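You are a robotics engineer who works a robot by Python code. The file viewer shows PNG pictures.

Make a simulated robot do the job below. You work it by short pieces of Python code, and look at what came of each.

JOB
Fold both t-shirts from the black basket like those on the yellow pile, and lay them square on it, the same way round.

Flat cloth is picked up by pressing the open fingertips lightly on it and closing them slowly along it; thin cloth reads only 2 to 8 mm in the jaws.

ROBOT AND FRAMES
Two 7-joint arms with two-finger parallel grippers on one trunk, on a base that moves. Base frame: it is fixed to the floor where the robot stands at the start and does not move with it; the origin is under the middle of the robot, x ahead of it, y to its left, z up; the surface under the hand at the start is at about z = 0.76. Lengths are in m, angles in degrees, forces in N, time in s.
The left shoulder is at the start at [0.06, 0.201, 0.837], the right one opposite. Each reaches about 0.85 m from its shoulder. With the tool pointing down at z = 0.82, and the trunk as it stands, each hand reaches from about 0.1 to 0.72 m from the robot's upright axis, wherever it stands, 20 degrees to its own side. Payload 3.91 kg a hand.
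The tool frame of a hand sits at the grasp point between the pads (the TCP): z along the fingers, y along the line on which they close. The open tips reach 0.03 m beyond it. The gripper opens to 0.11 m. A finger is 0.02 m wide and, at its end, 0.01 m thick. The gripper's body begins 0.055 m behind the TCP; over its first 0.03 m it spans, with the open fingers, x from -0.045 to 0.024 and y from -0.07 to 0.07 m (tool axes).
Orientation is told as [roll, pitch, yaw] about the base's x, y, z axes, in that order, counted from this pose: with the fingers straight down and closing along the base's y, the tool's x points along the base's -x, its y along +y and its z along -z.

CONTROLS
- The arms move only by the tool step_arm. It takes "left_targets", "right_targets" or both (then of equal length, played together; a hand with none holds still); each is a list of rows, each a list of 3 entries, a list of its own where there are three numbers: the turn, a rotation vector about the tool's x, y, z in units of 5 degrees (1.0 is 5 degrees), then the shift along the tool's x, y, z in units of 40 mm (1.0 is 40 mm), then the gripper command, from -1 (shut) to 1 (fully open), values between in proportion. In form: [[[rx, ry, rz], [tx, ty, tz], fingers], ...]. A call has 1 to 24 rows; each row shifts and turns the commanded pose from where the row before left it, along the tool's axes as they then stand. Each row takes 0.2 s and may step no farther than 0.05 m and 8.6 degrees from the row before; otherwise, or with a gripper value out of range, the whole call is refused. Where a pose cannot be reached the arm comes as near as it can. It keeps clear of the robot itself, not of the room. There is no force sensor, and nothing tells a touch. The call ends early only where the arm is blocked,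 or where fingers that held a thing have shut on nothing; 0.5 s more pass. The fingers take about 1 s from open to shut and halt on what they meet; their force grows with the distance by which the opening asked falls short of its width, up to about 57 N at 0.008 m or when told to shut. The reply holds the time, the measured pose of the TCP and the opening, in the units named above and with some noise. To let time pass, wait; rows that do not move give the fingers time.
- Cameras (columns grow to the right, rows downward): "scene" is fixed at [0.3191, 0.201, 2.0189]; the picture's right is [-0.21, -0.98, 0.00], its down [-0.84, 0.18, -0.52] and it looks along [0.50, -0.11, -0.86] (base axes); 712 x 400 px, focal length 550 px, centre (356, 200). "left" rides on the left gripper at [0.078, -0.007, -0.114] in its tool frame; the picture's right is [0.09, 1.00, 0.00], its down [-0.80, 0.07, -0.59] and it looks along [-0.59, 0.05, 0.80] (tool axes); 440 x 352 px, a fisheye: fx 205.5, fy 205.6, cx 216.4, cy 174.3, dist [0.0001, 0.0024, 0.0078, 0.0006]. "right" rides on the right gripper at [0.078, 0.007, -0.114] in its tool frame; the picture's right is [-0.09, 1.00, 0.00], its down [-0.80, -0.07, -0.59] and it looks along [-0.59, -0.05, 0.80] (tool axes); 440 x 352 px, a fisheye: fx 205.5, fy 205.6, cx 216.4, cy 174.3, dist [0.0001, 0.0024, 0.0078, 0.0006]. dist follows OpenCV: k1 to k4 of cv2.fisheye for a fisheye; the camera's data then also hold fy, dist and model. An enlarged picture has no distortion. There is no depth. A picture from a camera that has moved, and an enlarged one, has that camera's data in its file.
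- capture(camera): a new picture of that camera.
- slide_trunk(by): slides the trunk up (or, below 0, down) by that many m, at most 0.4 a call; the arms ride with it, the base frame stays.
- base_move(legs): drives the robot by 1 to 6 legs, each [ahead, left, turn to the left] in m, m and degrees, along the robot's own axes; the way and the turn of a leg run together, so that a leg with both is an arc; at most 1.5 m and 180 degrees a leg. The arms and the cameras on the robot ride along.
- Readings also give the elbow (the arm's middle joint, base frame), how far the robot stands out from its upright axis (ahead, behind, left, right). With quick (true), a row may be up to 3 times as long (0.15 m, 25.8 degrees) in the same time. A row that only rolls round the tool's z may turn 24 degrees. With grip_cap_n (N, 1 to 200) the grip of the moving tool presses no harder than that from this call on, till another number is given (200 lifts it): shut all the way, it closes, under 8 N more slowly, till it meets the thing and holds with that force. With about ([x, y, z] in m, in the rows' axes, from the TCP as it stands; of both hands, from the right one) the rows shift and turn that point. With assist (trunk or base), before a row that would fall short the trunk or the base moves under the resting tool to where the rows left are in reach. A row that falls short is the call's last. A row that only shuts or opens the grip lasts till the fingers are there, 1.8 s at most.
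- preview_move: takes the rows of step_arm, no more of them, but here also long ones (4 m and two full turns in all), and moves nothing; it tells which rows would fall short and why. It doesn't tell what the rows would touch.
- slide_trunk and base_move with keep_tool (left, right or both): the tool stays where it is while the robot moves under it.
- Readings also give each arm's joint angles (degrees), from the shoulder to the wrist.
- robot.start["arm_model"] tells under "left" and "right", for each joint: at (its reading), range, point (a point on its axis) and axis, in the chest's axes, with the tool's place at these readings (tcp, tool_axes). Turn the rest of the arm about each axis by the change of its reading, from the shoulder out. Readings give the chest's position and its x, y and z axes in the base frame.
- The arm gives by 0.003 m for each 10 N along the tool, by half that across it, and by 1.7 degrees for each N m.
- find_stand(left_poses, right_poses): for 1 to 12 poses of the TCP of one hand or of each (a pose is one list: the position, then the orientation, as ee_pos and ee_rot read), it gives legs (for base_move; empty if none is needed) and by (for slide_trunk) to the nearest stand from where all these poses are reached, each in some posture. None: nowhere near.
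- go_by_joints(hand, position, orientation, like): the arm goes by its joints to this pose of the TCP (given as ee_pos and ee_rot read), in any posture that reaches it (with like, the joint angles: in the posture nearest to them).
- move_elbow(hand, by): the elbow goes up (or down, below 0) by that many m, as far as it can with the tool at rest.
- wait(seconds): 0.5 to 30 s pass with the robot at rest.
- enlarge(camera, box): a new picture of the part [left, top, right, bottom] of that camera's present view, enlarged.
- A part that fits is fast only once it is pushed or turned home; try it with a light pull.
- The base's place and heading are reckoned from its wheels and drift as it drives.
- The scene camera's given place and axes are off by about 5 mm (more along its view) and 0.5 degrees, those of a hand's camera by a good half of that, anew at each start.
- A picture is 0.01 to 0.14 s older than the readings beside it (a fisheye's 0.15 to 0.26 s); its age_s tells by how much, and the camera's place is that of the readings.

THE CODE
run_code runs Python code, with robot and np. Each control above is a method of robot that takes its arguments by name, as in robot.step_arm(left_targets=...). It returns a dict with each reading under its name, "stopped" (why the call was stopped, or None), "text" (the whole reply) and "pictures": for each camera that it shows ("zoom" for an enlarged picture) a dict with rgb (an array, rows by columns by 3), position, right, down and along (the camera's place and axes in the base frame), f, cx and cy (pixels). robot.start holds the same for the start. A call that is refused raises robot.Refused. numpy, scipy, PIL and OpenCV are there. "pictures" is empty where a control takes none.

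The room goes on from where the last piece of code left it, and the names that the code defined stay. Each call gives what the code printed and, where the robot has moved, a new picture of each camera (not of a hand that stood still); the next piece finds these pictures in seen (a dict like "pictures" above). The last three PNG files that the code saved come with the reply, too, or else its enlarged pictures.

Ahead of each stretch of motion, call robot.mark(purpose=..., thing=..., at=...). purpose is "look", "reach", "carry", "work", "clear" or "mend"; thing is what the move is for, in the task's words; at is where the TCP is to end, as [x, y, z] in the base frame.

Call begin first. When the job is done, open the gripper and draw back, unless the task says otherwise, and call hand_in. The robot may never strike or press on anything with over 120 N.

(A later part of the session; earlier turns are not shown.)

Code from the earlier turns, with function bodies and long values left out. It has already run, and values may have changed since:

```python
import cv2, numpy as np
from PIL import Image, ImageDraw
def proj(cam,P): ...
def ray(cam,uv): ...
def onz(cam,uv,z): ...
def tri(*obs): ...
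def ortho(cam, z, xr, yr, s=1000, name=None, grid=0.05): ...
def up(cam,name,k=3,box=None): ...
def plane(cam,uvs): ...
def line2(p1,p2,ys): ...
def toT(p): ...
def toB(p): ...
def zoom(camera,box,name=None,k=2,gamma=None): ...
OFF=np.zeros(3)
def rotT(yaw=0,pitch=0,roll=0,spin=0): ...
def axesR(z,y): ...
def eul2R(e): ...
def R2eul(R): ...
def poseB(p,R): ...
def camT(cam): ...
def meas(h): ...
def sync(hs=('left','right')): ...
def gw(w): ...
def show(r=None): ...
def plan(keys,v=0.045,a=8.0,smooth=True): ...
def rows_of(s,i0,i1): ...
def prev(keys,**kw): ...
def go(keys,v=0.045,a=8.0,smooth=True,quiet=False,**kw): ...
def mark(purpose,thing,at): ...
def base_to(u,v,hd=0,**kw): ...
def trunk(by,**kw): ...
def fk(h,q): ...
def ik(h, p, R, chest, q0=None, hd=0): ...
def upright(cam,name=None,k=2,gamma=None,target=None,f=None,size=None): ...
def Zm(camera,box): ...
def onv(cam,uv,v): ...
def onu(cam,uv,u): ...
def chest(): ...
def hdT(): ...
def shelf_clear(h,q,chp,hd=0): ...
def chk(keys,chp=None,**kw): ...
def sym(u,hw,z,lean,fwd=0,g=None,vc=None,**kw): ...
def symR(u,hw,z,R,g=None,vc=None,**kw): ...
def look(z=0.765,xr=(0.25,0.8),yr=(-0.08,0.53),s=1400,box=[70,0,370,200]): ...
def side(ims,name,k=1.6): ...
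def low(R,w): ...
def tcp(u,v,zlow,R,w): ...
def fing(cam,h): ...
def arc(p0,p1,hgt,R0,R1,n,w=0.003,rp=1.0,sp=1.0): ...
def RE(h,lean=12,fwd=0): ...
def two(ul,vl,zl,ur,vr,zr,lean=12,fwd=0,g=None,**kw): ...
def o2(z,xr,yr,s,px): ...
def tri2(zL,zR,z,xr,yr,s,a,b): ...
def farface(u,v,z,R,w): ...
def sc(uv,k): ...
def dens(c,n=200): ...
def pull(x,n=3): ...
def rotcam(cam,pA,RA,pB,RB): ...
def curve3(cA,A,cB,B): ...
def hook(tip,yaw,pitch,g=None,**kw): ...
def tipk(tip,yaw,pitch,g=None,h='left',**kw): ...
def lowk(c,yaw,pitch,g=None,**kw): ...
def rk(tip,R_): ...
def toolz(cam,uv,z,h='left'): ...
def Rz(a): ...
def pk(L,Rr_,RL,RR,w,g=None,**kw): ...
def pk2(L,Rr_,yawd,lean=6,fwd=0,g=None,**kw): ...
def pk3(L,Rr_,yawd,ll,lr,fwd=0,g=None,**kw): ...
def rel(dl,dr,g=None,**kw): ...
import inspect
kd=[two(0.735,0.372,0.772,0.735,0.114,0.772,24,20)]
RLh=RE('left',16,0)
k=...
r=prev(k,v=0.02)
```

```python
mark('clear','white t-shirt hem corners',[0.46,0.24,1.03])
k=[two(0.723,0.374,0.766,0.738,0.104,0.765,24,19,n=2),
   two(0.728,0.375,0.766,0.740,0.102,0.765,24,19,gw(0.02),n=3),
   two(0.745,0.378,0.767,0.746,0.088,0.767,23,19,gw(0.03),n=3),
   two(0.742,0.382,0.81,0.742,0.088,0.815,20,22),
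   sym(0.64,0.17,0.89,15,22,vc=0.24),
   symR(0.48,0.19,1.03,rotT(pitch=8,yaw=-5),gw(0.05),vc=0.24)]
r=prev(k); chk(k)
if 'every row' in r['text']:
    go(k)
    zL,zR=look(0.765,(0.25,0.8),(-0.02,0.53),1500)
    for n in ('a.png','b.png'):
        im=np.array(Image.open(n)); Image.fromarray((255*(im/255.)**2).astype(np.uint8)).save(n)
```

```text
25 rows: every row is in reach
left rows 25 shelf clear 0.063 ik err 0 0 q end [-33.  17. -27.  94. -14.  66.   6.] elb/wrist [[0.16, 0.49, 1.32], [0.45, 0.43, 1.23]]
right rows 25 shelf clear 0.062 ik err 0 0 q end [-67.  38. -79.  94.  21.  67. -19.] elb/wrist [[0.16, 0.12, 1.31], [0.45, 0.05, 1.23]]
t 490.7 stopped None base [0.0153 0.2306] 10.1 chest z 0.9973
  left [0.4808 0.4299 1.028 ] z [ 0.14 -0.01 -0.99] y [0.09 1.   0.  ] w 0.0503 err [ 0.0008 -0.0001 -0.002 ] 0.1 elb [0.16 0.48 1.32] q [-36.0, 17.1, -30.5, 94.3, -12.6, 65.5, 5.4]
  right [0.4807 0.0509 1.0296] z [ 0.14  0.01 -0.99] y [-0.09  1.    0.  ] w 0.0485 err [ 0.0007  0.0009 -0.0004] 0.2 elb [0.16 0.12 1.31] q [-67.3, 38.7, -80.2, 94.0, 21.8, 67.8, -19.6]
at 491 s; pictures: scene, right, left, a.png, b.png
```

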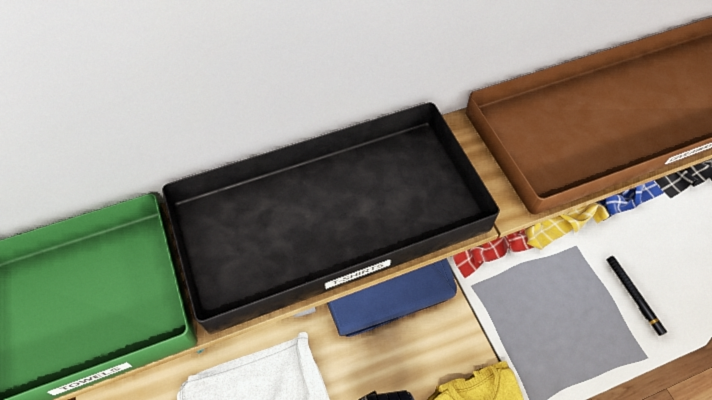

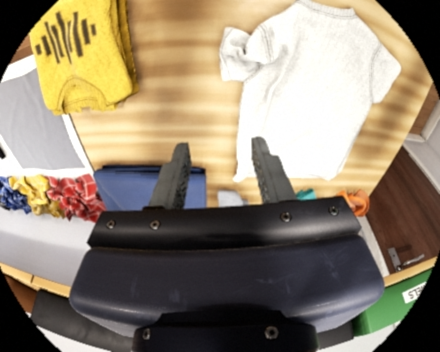

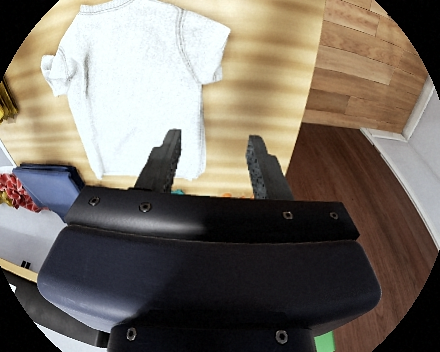

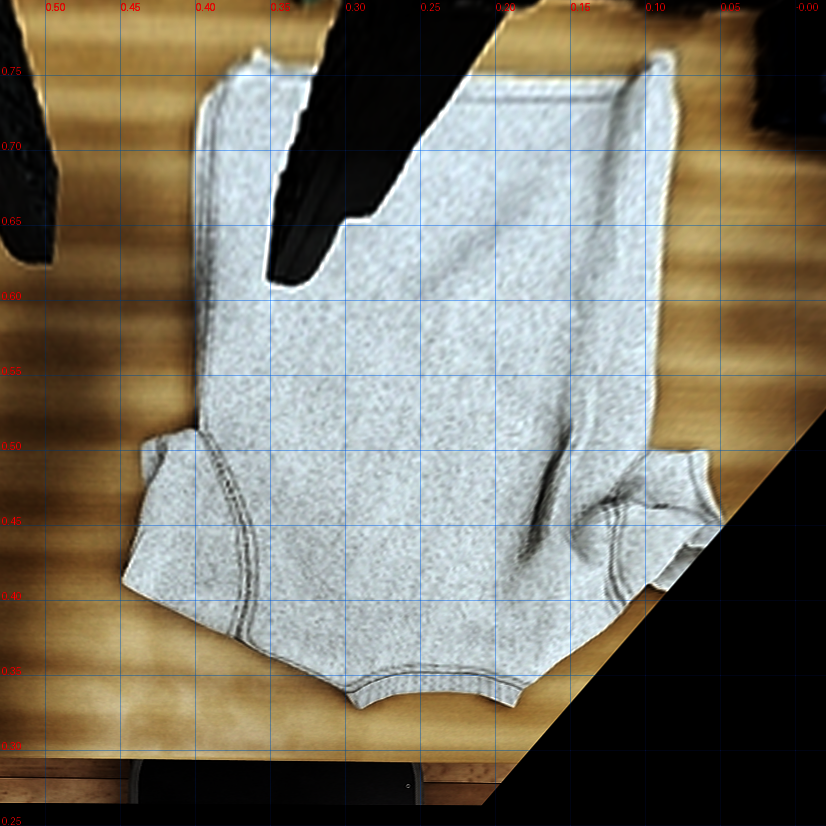

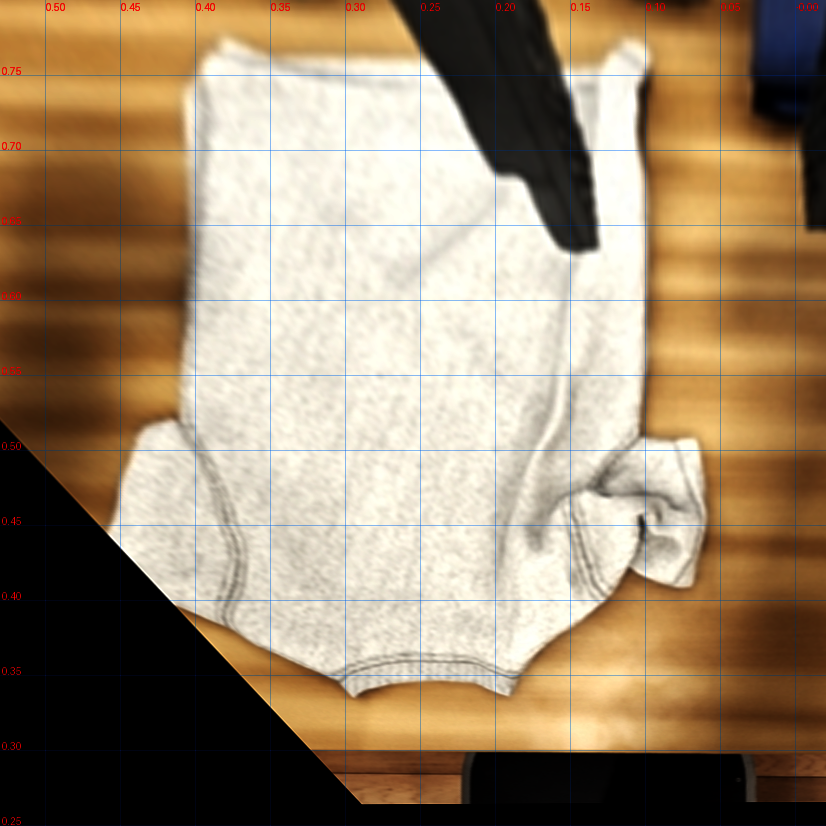

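```python
zr=Zm('right',[205,10,295,100]); zl=Zm('left',[30,35,110,115])
Image.fromarray((255*(zr['rgb']/255.)**2.2).astype(np.uint8)).resize((880,880),Image.BICUBIC).save('a.png')
im=np.array(ortho(zr,0.768,(0.36,0.54),(0.03,0.21),5000,None,0.02)); Image.fromarray((255*(im/255.)**2.2).astype(np.uint8)).save('b.png')
Image.fromarray((255*(zl['rgb']/255.)**1.8).astype(np.uint8)).resize((880,880),Image.BICUBIC).save('c.png')
```

```text
at 491 s; pictures: a.png, b.png, c.png
```

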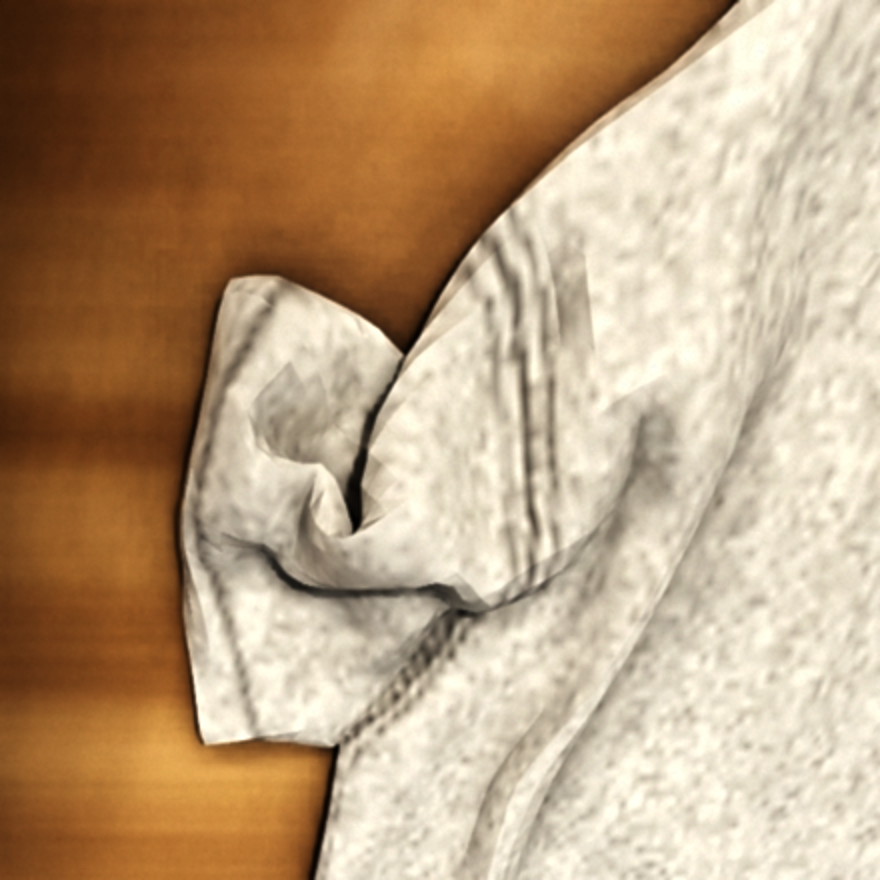

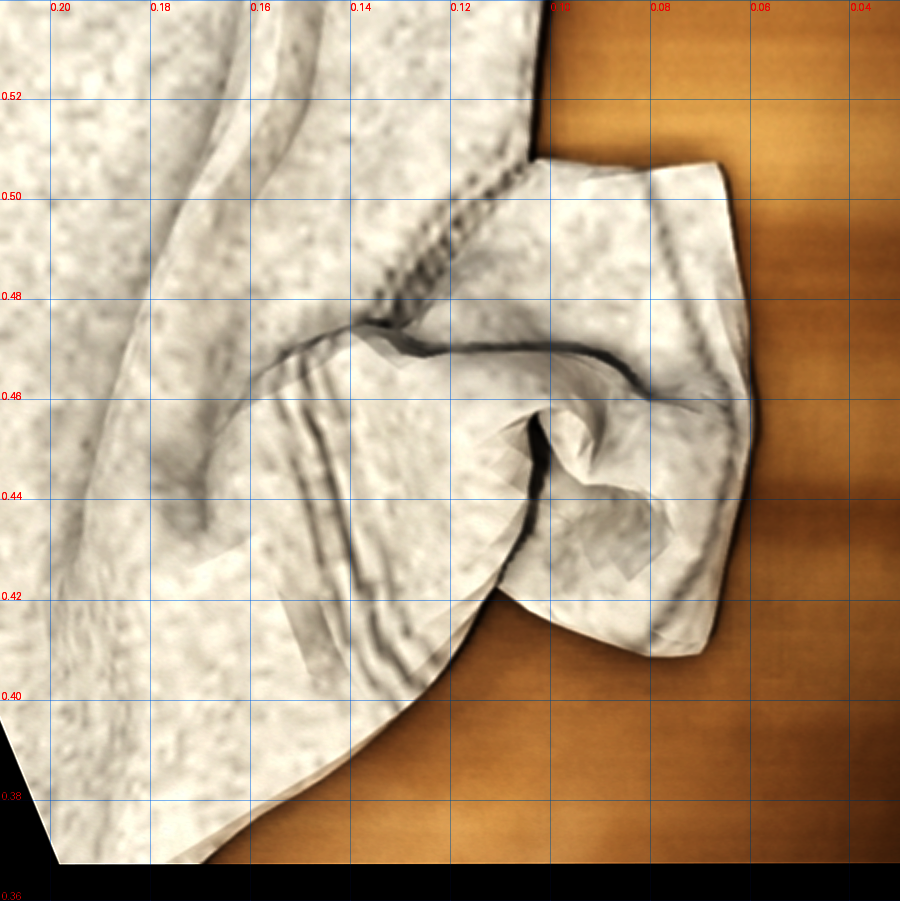

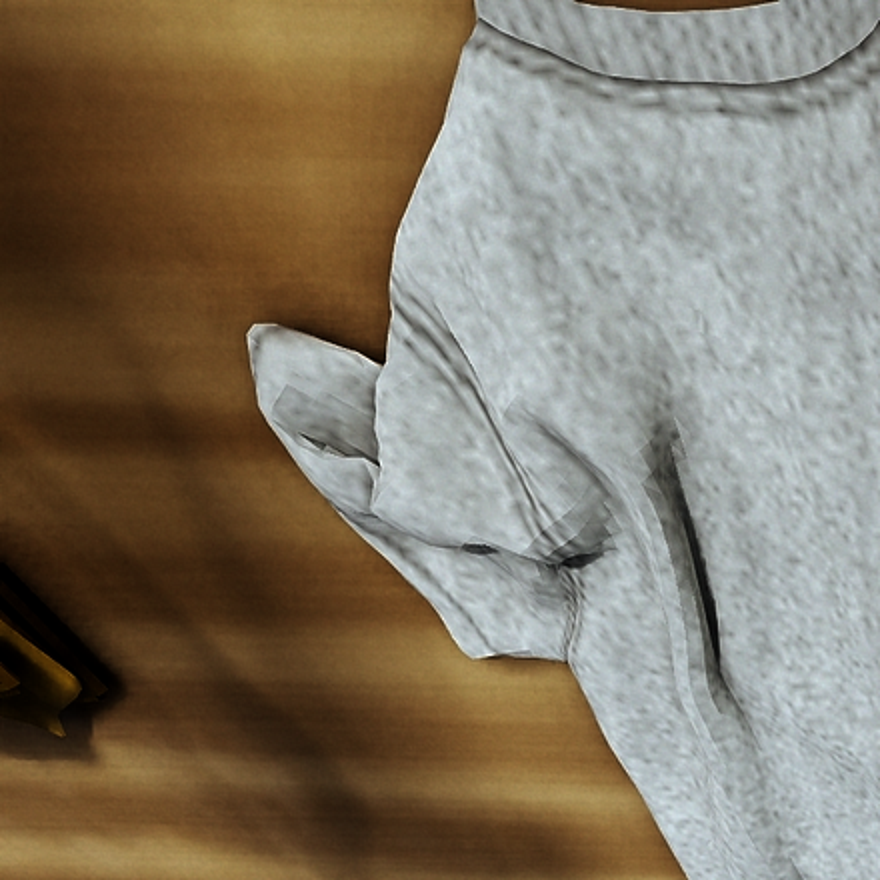

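```python
zs=Zm('scene',[160,315,350,400])
im=np.array(ortho(zs,0.765,(0.62,0.80),(0.05,0.45),3000,None,0.02)); Image.fromarray((255*(im/255.)**2.2).astype(np.uint8)).save('a.png')
```

```text
at 491 s; pictures: a.png
```

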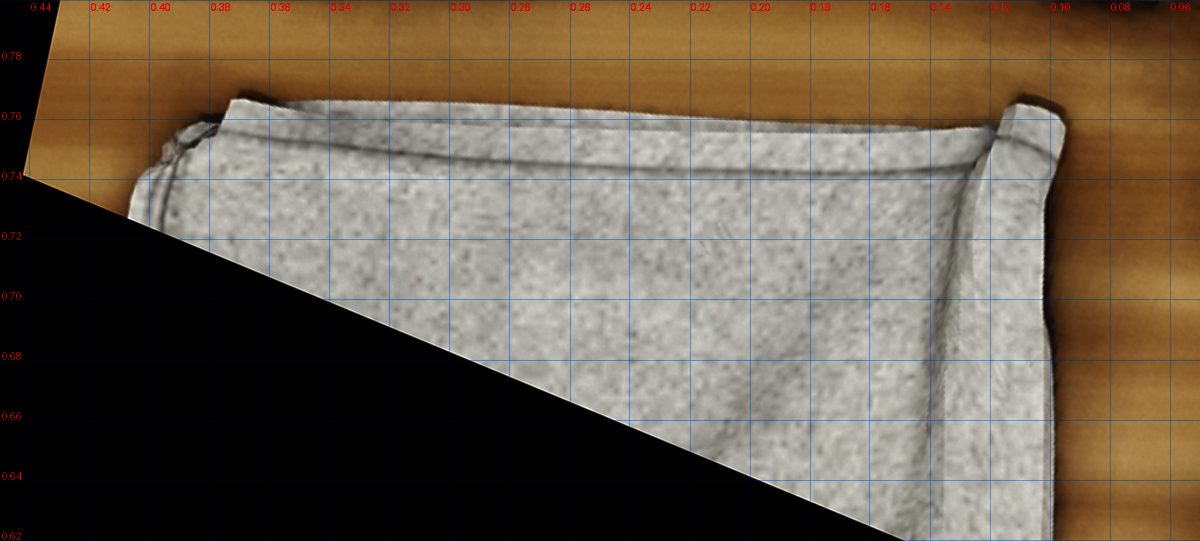

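```python
RLp=rotT(pitch=8,roll=-10,yaw=-5); RRp=rotT(pitch=6,roll=10,yaw=0)
mark('reach','white t-shirt right sleeve, to smooth it',[0.42,0.075,0.79])
k=[dict(left=(tcp(0.395,0.235,0.80,RLp,0.02),RLp,gw(0.02)),right=(tcp(0.423,0.083,0.80,RRp,0.0),RRp,-1)),
   dict(left=(tcp(0.395,0.232,0.760,RLp,0.02),RLp,None),right=(tcp(0.423,0.083,0.7603,RRp,0.0),RRp,None),v=0.015)]
r=prev(k)
if 'every row' in r['text']:
    go(k)
    zoom('right',[140,50,320,200],'a.png',k=2,gamma=2); zoom('left',[40,50,260,200],'b.png',k=2,gamma=1.8)
```

```text
10 rows: every row is in reach
t 493.2 stopped None base [0.0153 0.2306] 10.1 chest z 0.9979
  left [0.3915 0.236  0.7955] z [ 0.12 -0.18 -0.98] y [ 0.11  0.98 -0.17] w 0.0202 err [-0.0001 -0.0012  0.0018] 0.4 elb [0.26 0.36 1.27] q [-40.4, 45.3, -16.6, 119.2, 0.0, 15.2, 21.9]
  right [0.4204 0.0794 0.7936] z [ 0.1   0.18 -0.98] y [-0.02  0.98  0.18] w 0.0 err [0.0003 0.0013 0.0015] 0.2 elb [0.26 0.09 1.27] q [-40.0, 46.4, -46.8, 120.3, 51.6, 28.1, -43.5]
at 493 s; pictures: scene, right, left, a.png, b.png
```

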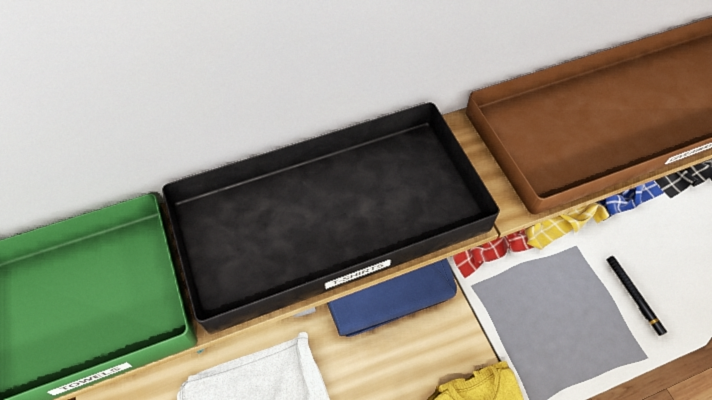

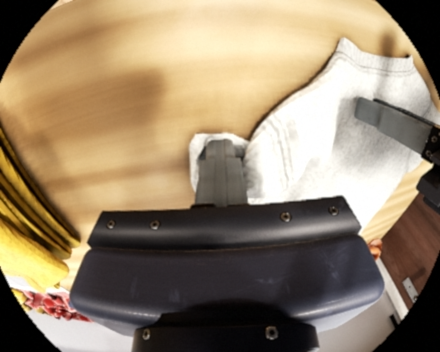

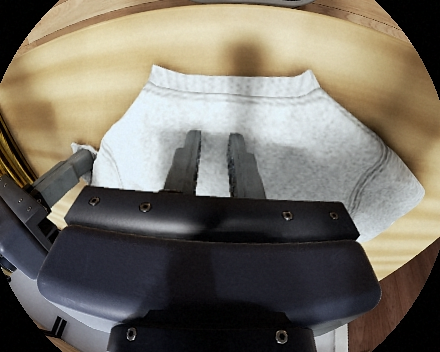

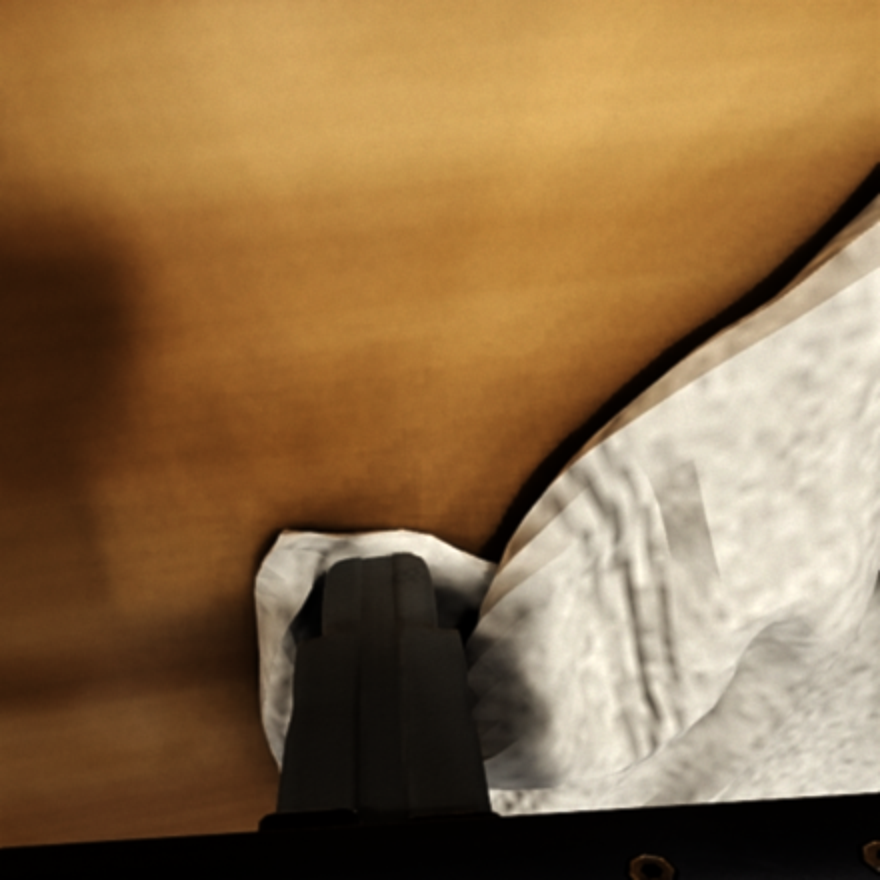

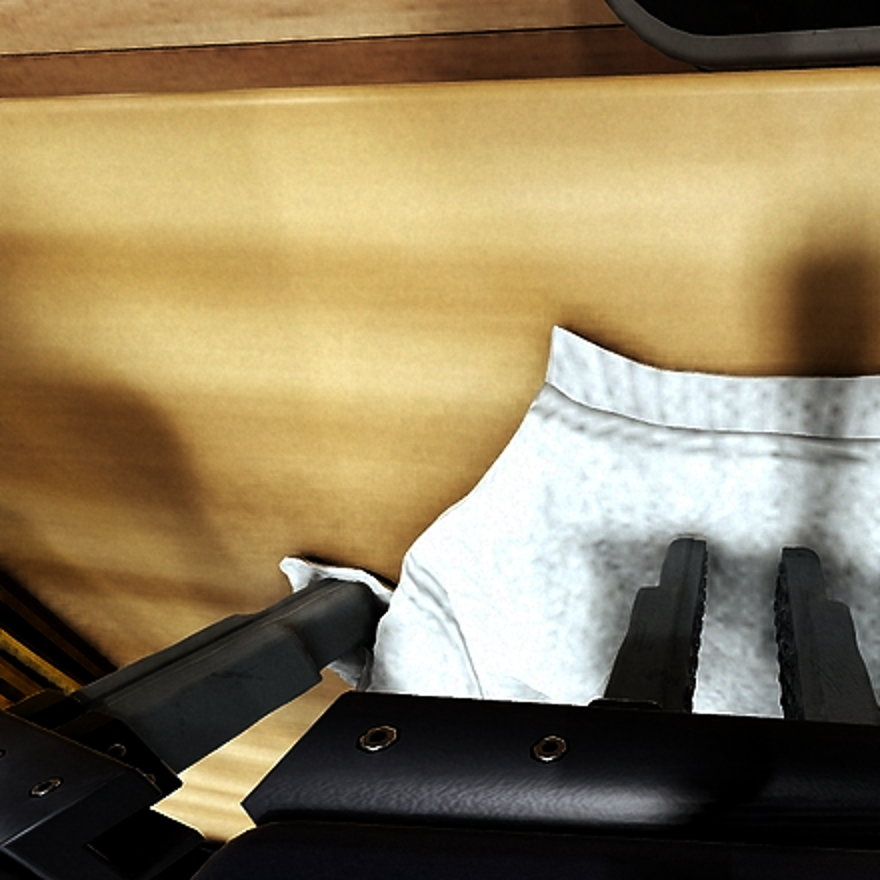

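```python
mark('work','white t-shirt right sleeve, smooth it out',[0.405,0.03,0.79])
k=[dict(right=(tcp(0.412,0.035,0.7606,RRp,0.0),RRp,None),n=7)]
go(k)
zoom('right',[140,50,380,200],'a.png',k=2,gamma=2); zoom('left',[20,50,240,200],'b.png',k=2,gamma=1.8);
```

```text
t 494.8 stopped None base [0.0153 0.2306] 10.1 chest z 0.9975
  left [0.3915 0.236  0.7956] z [ 0.12 -0.18 -0.98] y [ 0.11  0.98 -0.17] w 0.0202 err [-0.0001 -0.0012  0.0019] 0.4 elb [0.26 0.36 1.27] q [-40.5, 45.3, -16.6, 119.1, 0.0, 15.4, 21.9]
  right [0.4099 0.0324 0.7936] z [ 0.1   0.18 -0.98] y [-0.02  0.98  0.18] w 0.0 err [0.0008 0.0023 0.0012] 0.5 elb [0.26 0.05 1.27] q [-32.8, 42.1, -47.5, 122.2, 49.1, 27.8, -50.4]
at 495 s; pictures: scene, right, a.png, b.png
```

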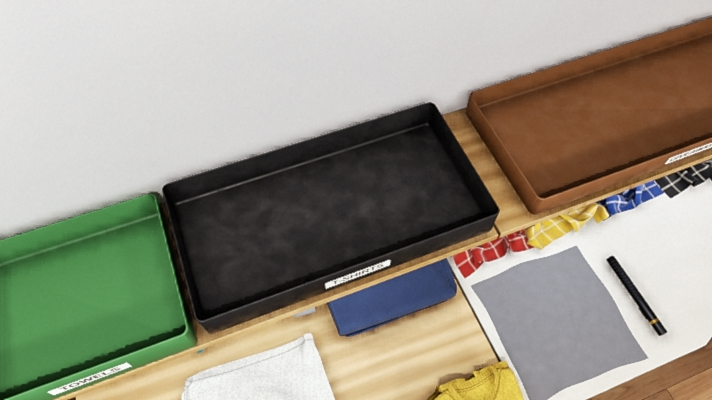

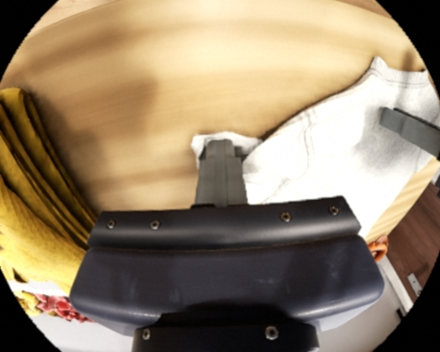

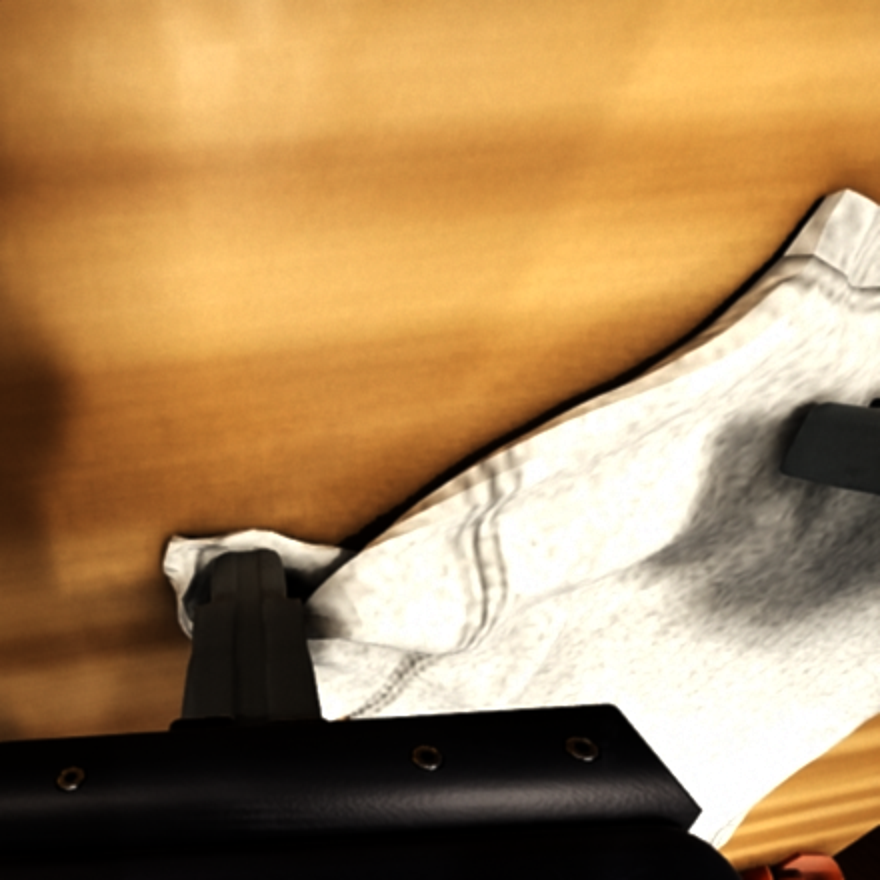

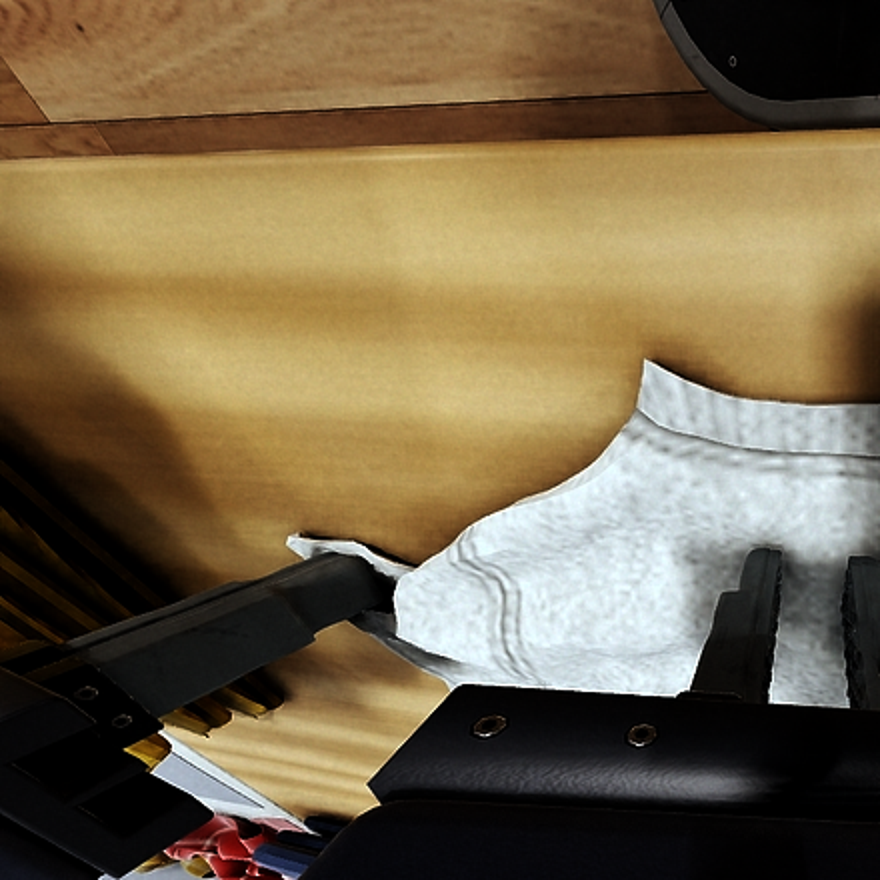

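```python
zr=Zm('right',[170,40,420,200]); 
im=np.array(ortho(zr,0.765,(0.30,0.52),(-0.02,0.26),3500,None,0.02)); Image.fromarray((255*(im/255.)**2.2).astype(np.uint8)).save('a.png')
zl=Zm('left',[10,50,430,220]); 
im=np.array(ortho(zl,0.765,(0.30,0.52),(-0.02,0.50),2200,None,0.02)); Image.fromarray((255*(im/255.)**2).astype(np.uint8)).save('b.png')
zoom('right',[205,110,305,205],'c.png',k=2,gamma=2.5);
```

```text
at 495 s; pictures: a.png, b.png, c.png
```

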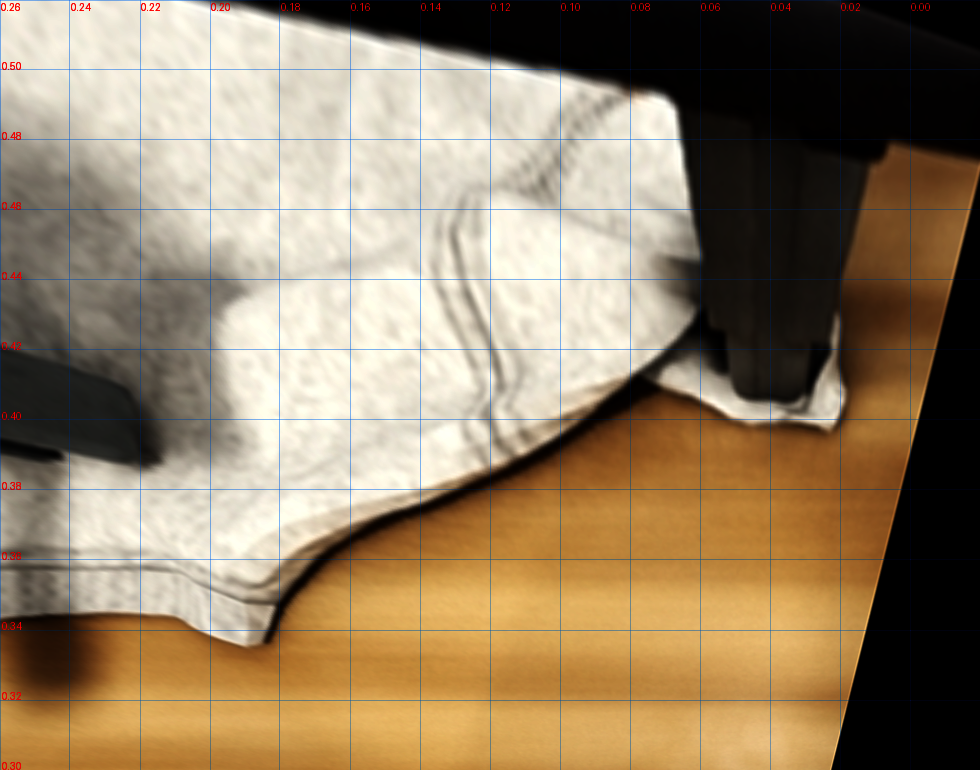

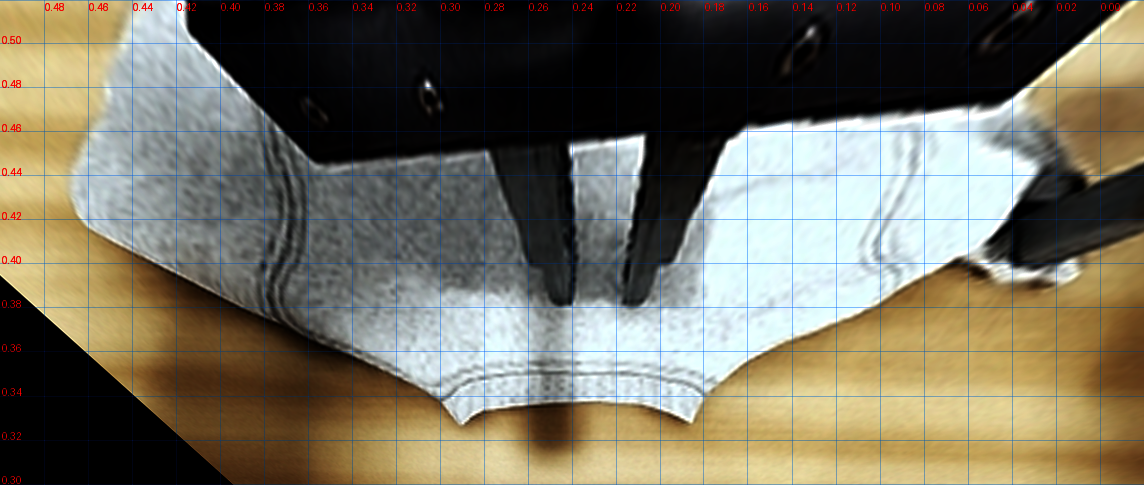

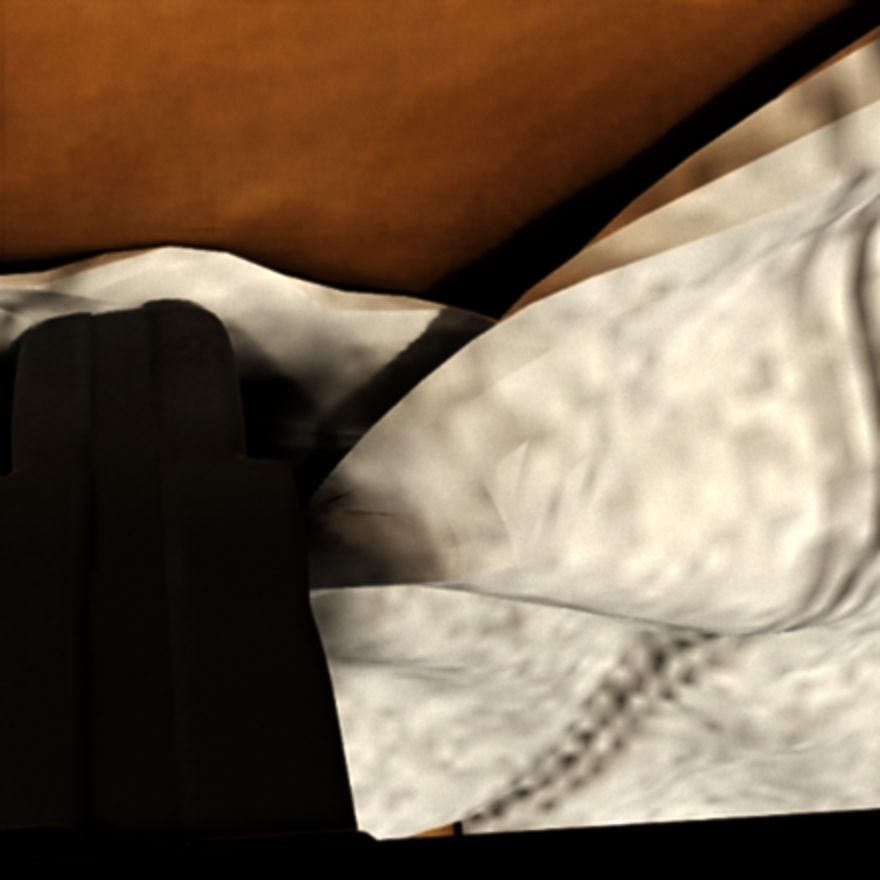

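```python
RRq=rotT(pitch=6,roll=3,yaw=0)
k=[dict(right=(tcp(0.438,0.012,0.7604,RRp,0.0),rotT(pitch=6,roll=7),None),n=4),dict(right=(tcp(0.452,-0.006,0.7604,RRq,0.0),RRq,None),n=4)]
k[0]['right']=(tcp(0.436,0.016,0.7604,rotT(pitch=6,roll=7),0.0),rotT(pitch=6,roll=7),None)
go(k)
zr=Zm('right',[170,40,420,200]); 
im=np.array(ortho(zr,0.765,(0.30,0.56),(-0.05,0.26),3200,None,0.02)); Image.fromarray((255*(im/255.)**2.2).astype(np.uint8)).save('a.png')
zoom('left',[20,70,200,220],'b.png',k=2,gamma=1.8);
```

```text
t 496.8 stopped None base [0.0153 0.2306] 10.1 chest z 0.9976
  left [0.3917 0.2356 0.7957] z [ 0.12 -0.18 -0.98] y [ 0.11  0.98 -0.17] w 0.0201 err [ 0.0001 -0.0016  0.002 ] 0.2 elb [0.26 0.36 1.27] q [-40.4, 45.3, -16.5, 119.1, 0.0, 15.2, 21.9]
  right [ 0.4483 -0.0039  0.793 ] z [ 0.1   0.07 -0.99] y [-0.01  1.    0.06] w 0.0 err [-0.0008  0.0035  0.0013] 0.8 elb [0.28 0.08 1.26] q [-33.9, 48.5, -53.9, 114.0, 44.8, 31.6, -45.8]
at 497 s; pictures: scene, right, a.png, b.png
```

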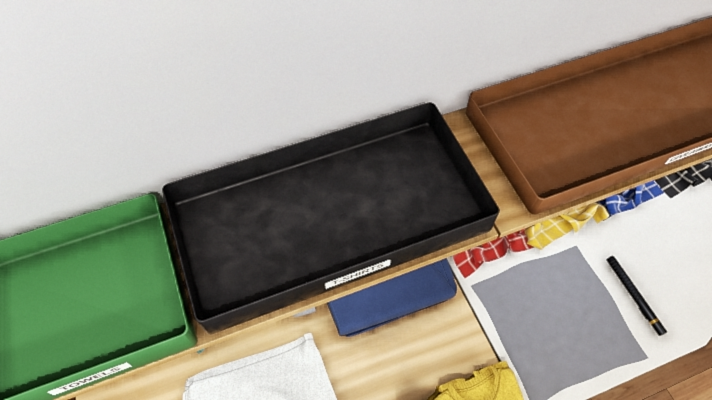

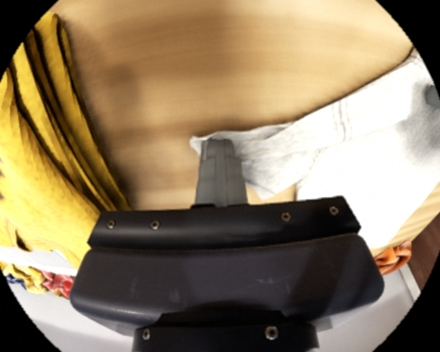

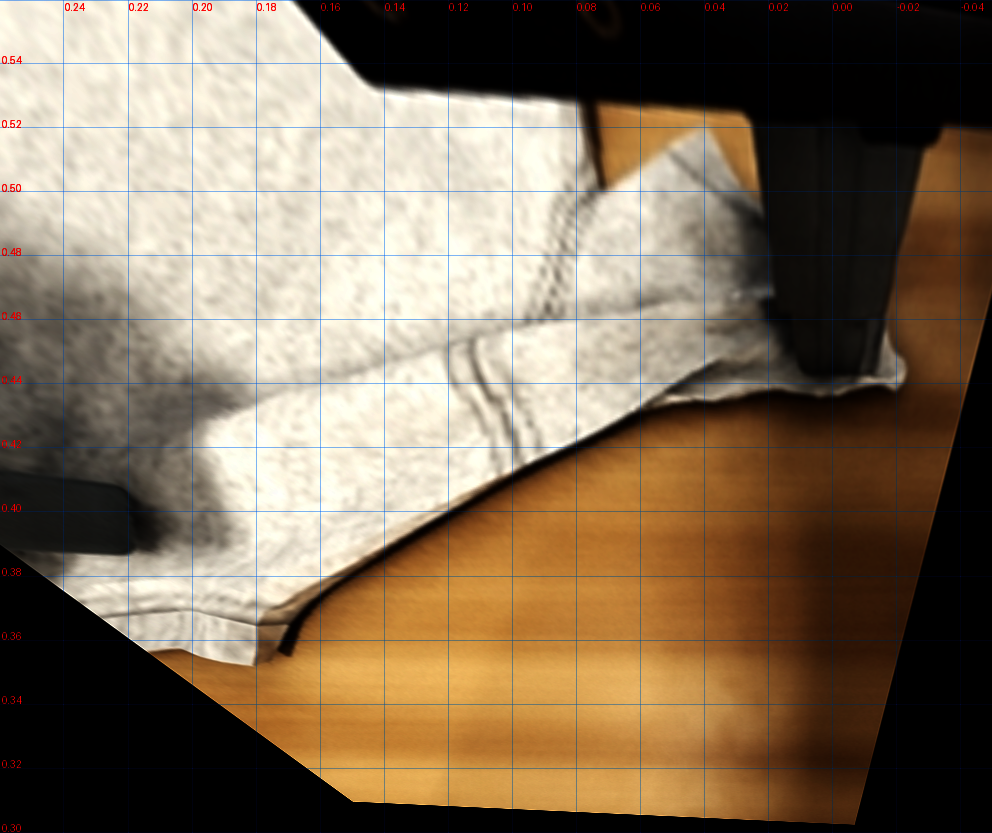

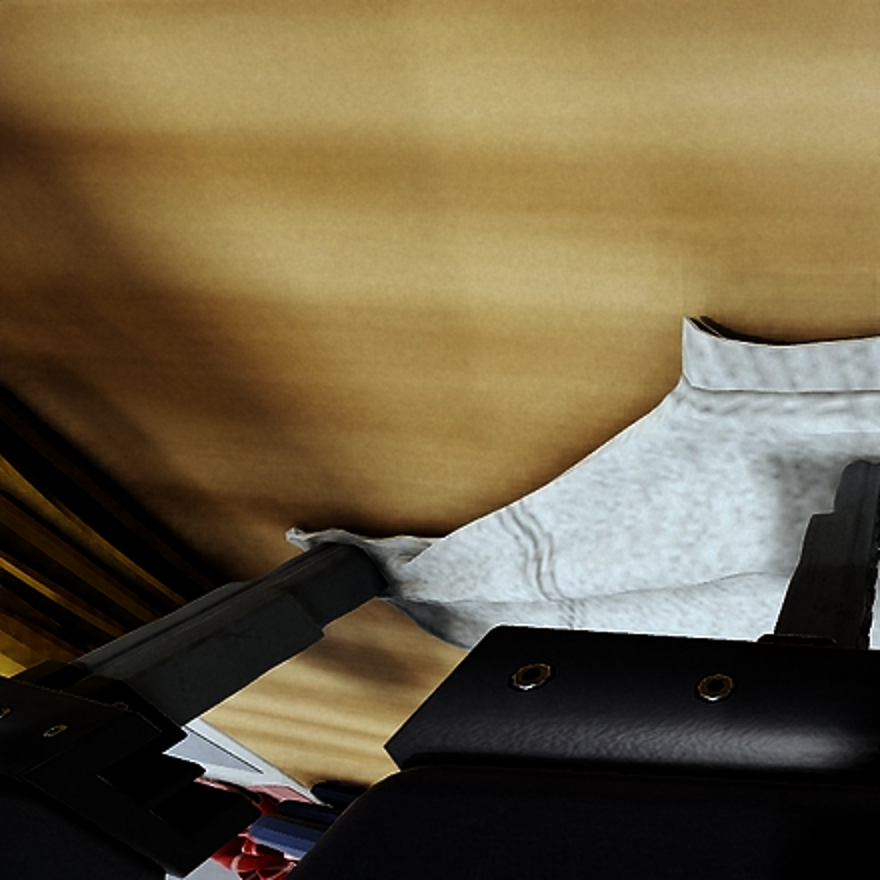

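```python
k=[dict(right=(tcp(0.424,-0.004,0.7606,RRq,0.0),RRq,None),n=4)]
go(k,quiet=True)
mark('clear','white t-shirt right sleeve',[0.44,0.19,0.98])
k=[rel(np.array([0,0,0.03]),np.array([0,0,0.03]),n=2),
   dict(left=([0.43,0.20,0.98],rotT(pitch=10,yaw=-8),gw(0.04)),right=([0.58,0.02,0.93],rotT(pitch=22,yaw=0),gw(0.04)))]
r=prev(k); chk(k)
if 'every row' in r['text']:
    go(k)
    zL=Zm('left',[70,0,390,210]); im=np.array(ortho(zL,0.766,(0.28,0.8),(-0.05,0.52),1600)); Image.fromarray((255*(im/255.)**2).astype(np.uint8)).save('a.png')
    zR=Zm('right',[120,0,420,210]); im=np.array(ortho(zR,0.766,(0.28,0.8),(-0.05,0.52),1600)); Image.fromarray((255*(im/255.)**2).astype(np.uint8)).save('b.png')
```

```text
7 rows: every row is in reach
left rows 7 shelf clear 0.272 ik err 0 0 q end [-59.  33. -26.  97.  -8.  56.  32.] elb/wrist [[0.17, 0.37, 1.32], [0.39, 0.2, 1.18]]
right rows 7 shelf clear 0.158 ik err 0 0 q end [-47.  49. -67.  94.  40.  41. -30.] elb/wrist [[0.25, 0.12, 1.27], [0.5, 0.02, 1.12]]
t 500.9 stopped None base [0.0153 0.2306] 10.1 chest z 0.9981
  left [0.4308 0.1998 0.9773] z [ 0.17 -0.02 -0.98] y [0.14 0.99 0.  ] w 0.0401 err [ 0.0008 -0.0002 -0.0027] 0.1 elb [0.17 0.37 1.32] q [-59.6, 33.7, -26.2, 97.4, -8.3, 55.2, 32.3]
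  right [0.5806 0.0208 0.9294] z [ 0.37  0.   -0.93] y [-0.  1.  0.] w 0.04 err [ 0.0006  0.0008 -0.0006] 0.1 elb [0.25 0.12 1.27] q [-47.0, 48.9, -67.1, 93.9, 40.5, 41.3, -30.6]
at 501 s; pictures: scene, right, left, a.png, b.png
```

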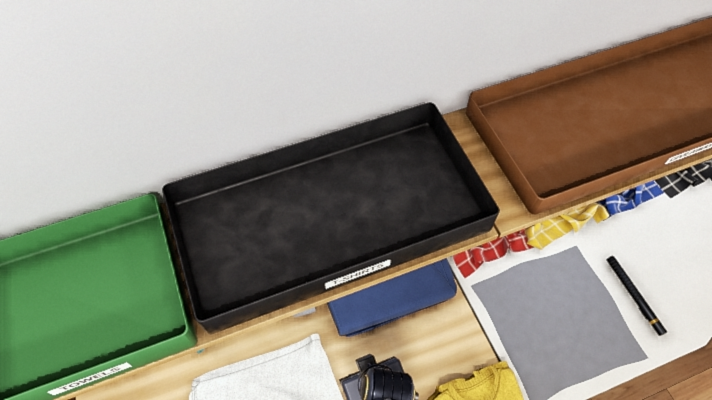

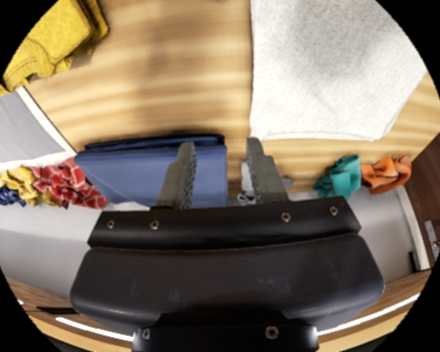

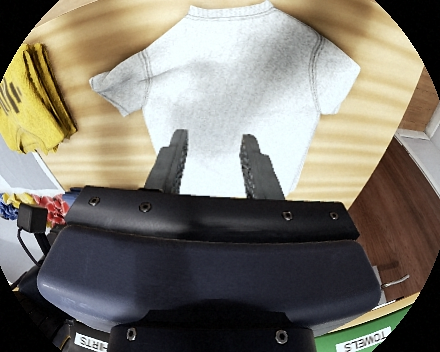

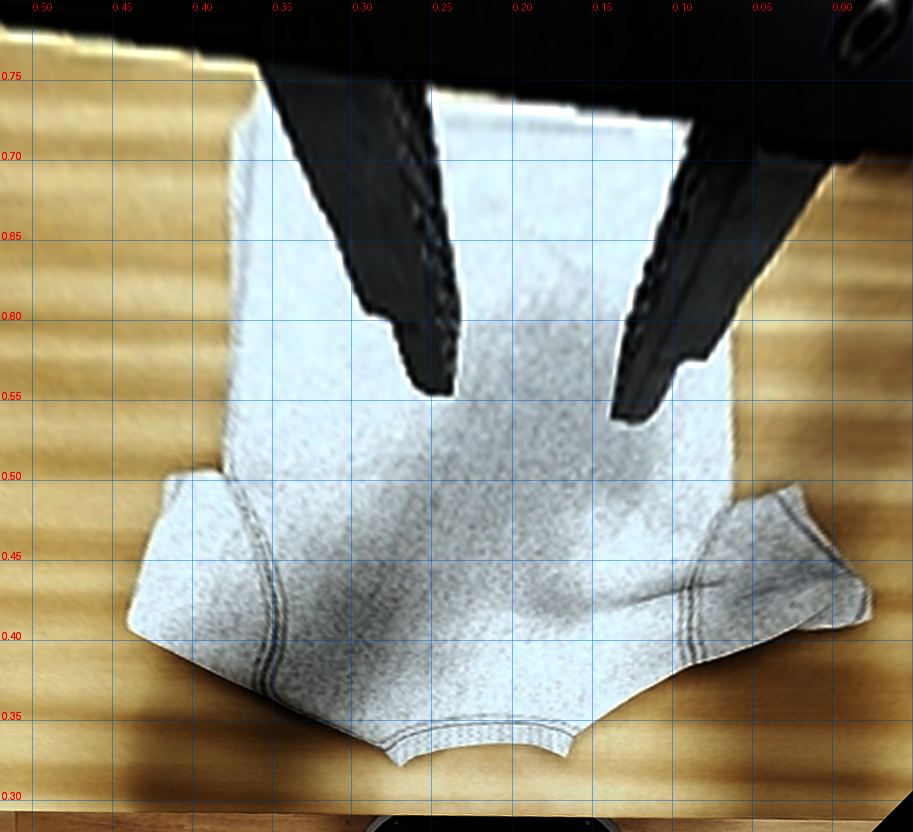

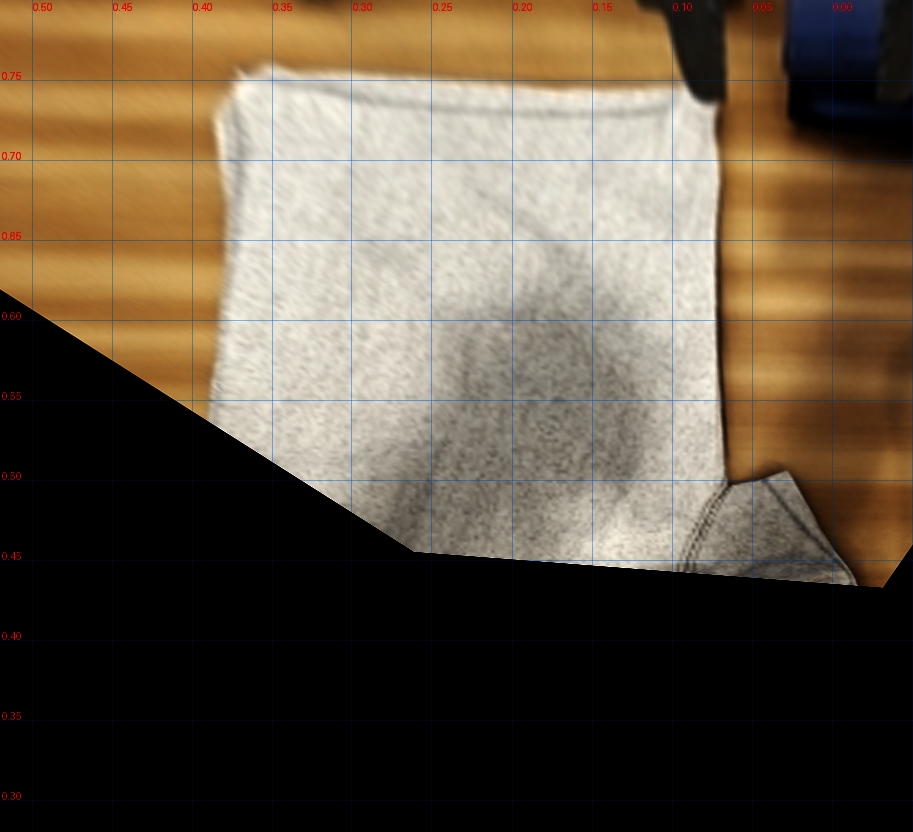

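```python
RLs=rotT(pitch=14,yaw=-10); RRs=rotT(pitch=26,yaw=0)
kA=[dict(left=(tcp(0.436,0.0,0.80,RLs,0.04),RLs,gw(0.04)),right=(tcp(0.715,0.085,0.80,RRs,0.04),RRs,gw(0.04))),
    dict(left=(tcp(0.436,-0.004,0.775,RLs,0.04),RLs,None),right=(tcp(0.722,0.085,0.775,RRs,0.04),RRs,None),v=0.015)]
r=prev(kA); chk(kA)
```

```text
8 rows: left hand would fall short: row 2 (row 2: the arm would meet the other arm; short by 0.031 m and 1.0 degrees; another posture of the arm reaches the last pose; with assist the robot looks for a place from which the rows are in reach)
left rows 8 shelf clear 0.271 ik err 0 0 q end [-64.  72. -20.  74.  -3.  42.  47.] elb/wrist [[0.22, 0.19, 1.19], [0.38, 0.01, 1.01]]
right rows 8 shelf clear 0.099 ik err 0 0 q end [-31.  75. -56.  65.  49.  36. -21.] elb/wrist [[0.35, 0.15, 1.14], [0.62, 0.08, 0.99]]
at 501 s; pictures: scene
```

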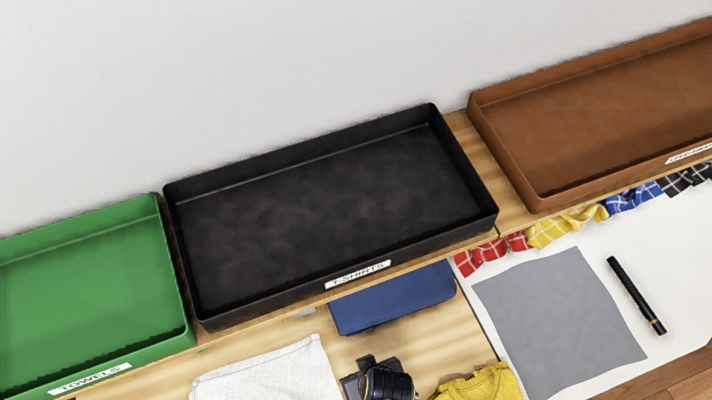

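```python
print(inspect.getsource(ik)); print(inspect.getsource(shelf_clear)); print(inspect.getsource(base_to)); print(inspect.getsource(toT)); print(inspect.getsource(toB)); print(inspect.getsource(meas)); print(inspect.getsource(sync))
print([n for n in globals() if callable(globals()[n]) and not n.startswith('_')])
print(OFF, hdT(), chest())
```

```text
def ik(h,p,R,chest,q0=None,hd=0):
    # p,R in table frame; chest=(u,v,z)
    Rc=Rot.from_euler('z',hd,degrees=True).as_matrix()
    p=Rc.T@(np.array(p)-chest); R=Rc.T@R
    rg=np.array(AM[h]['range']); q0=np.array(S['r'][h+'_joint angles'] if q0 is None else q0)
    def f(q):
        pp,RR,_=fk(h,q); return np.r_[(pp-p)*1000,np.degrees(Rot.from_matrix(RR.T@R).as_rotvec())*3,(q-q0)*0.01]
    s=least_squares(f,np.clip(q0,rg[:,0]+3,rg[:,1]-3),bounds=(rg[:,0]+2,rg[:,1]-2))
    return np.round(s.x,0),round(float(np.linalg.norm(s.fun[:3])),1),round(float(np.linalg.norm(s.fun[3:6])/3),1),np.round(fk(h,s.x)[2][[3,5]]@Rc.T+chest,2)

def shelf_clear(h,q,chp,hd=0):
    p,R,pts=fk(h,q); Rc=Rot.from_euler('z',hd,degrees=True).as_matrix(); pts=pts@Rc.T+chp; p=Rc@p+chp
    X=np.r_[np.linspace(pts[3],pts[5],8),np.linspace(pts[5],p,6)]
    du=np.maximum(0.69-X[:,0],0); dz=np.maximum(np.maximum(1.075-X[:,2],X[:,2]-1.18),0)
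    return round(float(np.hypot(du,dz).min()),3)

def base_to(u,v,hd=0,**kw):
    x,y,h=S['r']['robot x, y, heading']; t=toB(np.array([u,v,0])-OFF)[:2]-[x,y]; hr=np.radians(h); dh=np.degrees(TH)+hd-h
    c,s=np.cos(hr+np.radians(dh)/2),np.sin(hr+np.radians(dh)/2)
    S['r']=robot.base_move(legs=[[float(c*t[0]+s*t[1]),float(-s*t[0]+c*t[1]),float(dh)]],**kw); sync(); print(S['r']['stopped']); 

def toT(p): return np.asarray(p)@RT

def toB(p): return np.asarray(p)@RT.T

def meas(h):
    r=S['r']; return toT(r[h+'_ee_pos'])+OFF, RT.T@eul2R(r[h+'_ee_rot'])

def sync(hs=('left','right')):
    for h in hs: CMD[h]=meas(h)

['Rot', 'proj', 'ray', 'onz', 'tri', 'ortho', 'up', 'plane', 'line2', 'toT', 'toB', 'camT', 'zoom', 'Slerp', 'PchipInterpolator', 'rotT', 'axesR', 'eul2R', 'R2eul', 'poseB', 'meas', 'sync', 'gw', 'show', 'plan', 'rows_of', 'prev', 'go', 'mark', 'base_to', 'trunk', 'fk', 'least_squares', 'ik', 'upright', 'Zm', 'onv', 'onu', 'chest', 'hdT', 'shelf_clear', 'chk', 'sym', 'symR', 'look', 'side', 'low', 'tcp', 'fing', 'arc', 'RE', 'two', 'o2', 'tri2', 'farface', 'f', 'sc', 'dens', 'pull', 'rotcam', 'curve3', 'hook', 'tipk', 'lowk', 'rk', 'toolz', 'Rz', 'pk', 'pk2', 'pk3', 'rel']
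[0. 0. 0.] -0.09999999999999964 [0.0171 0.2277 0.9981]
at 501 s; pictures: none, as the robot has not moved
```

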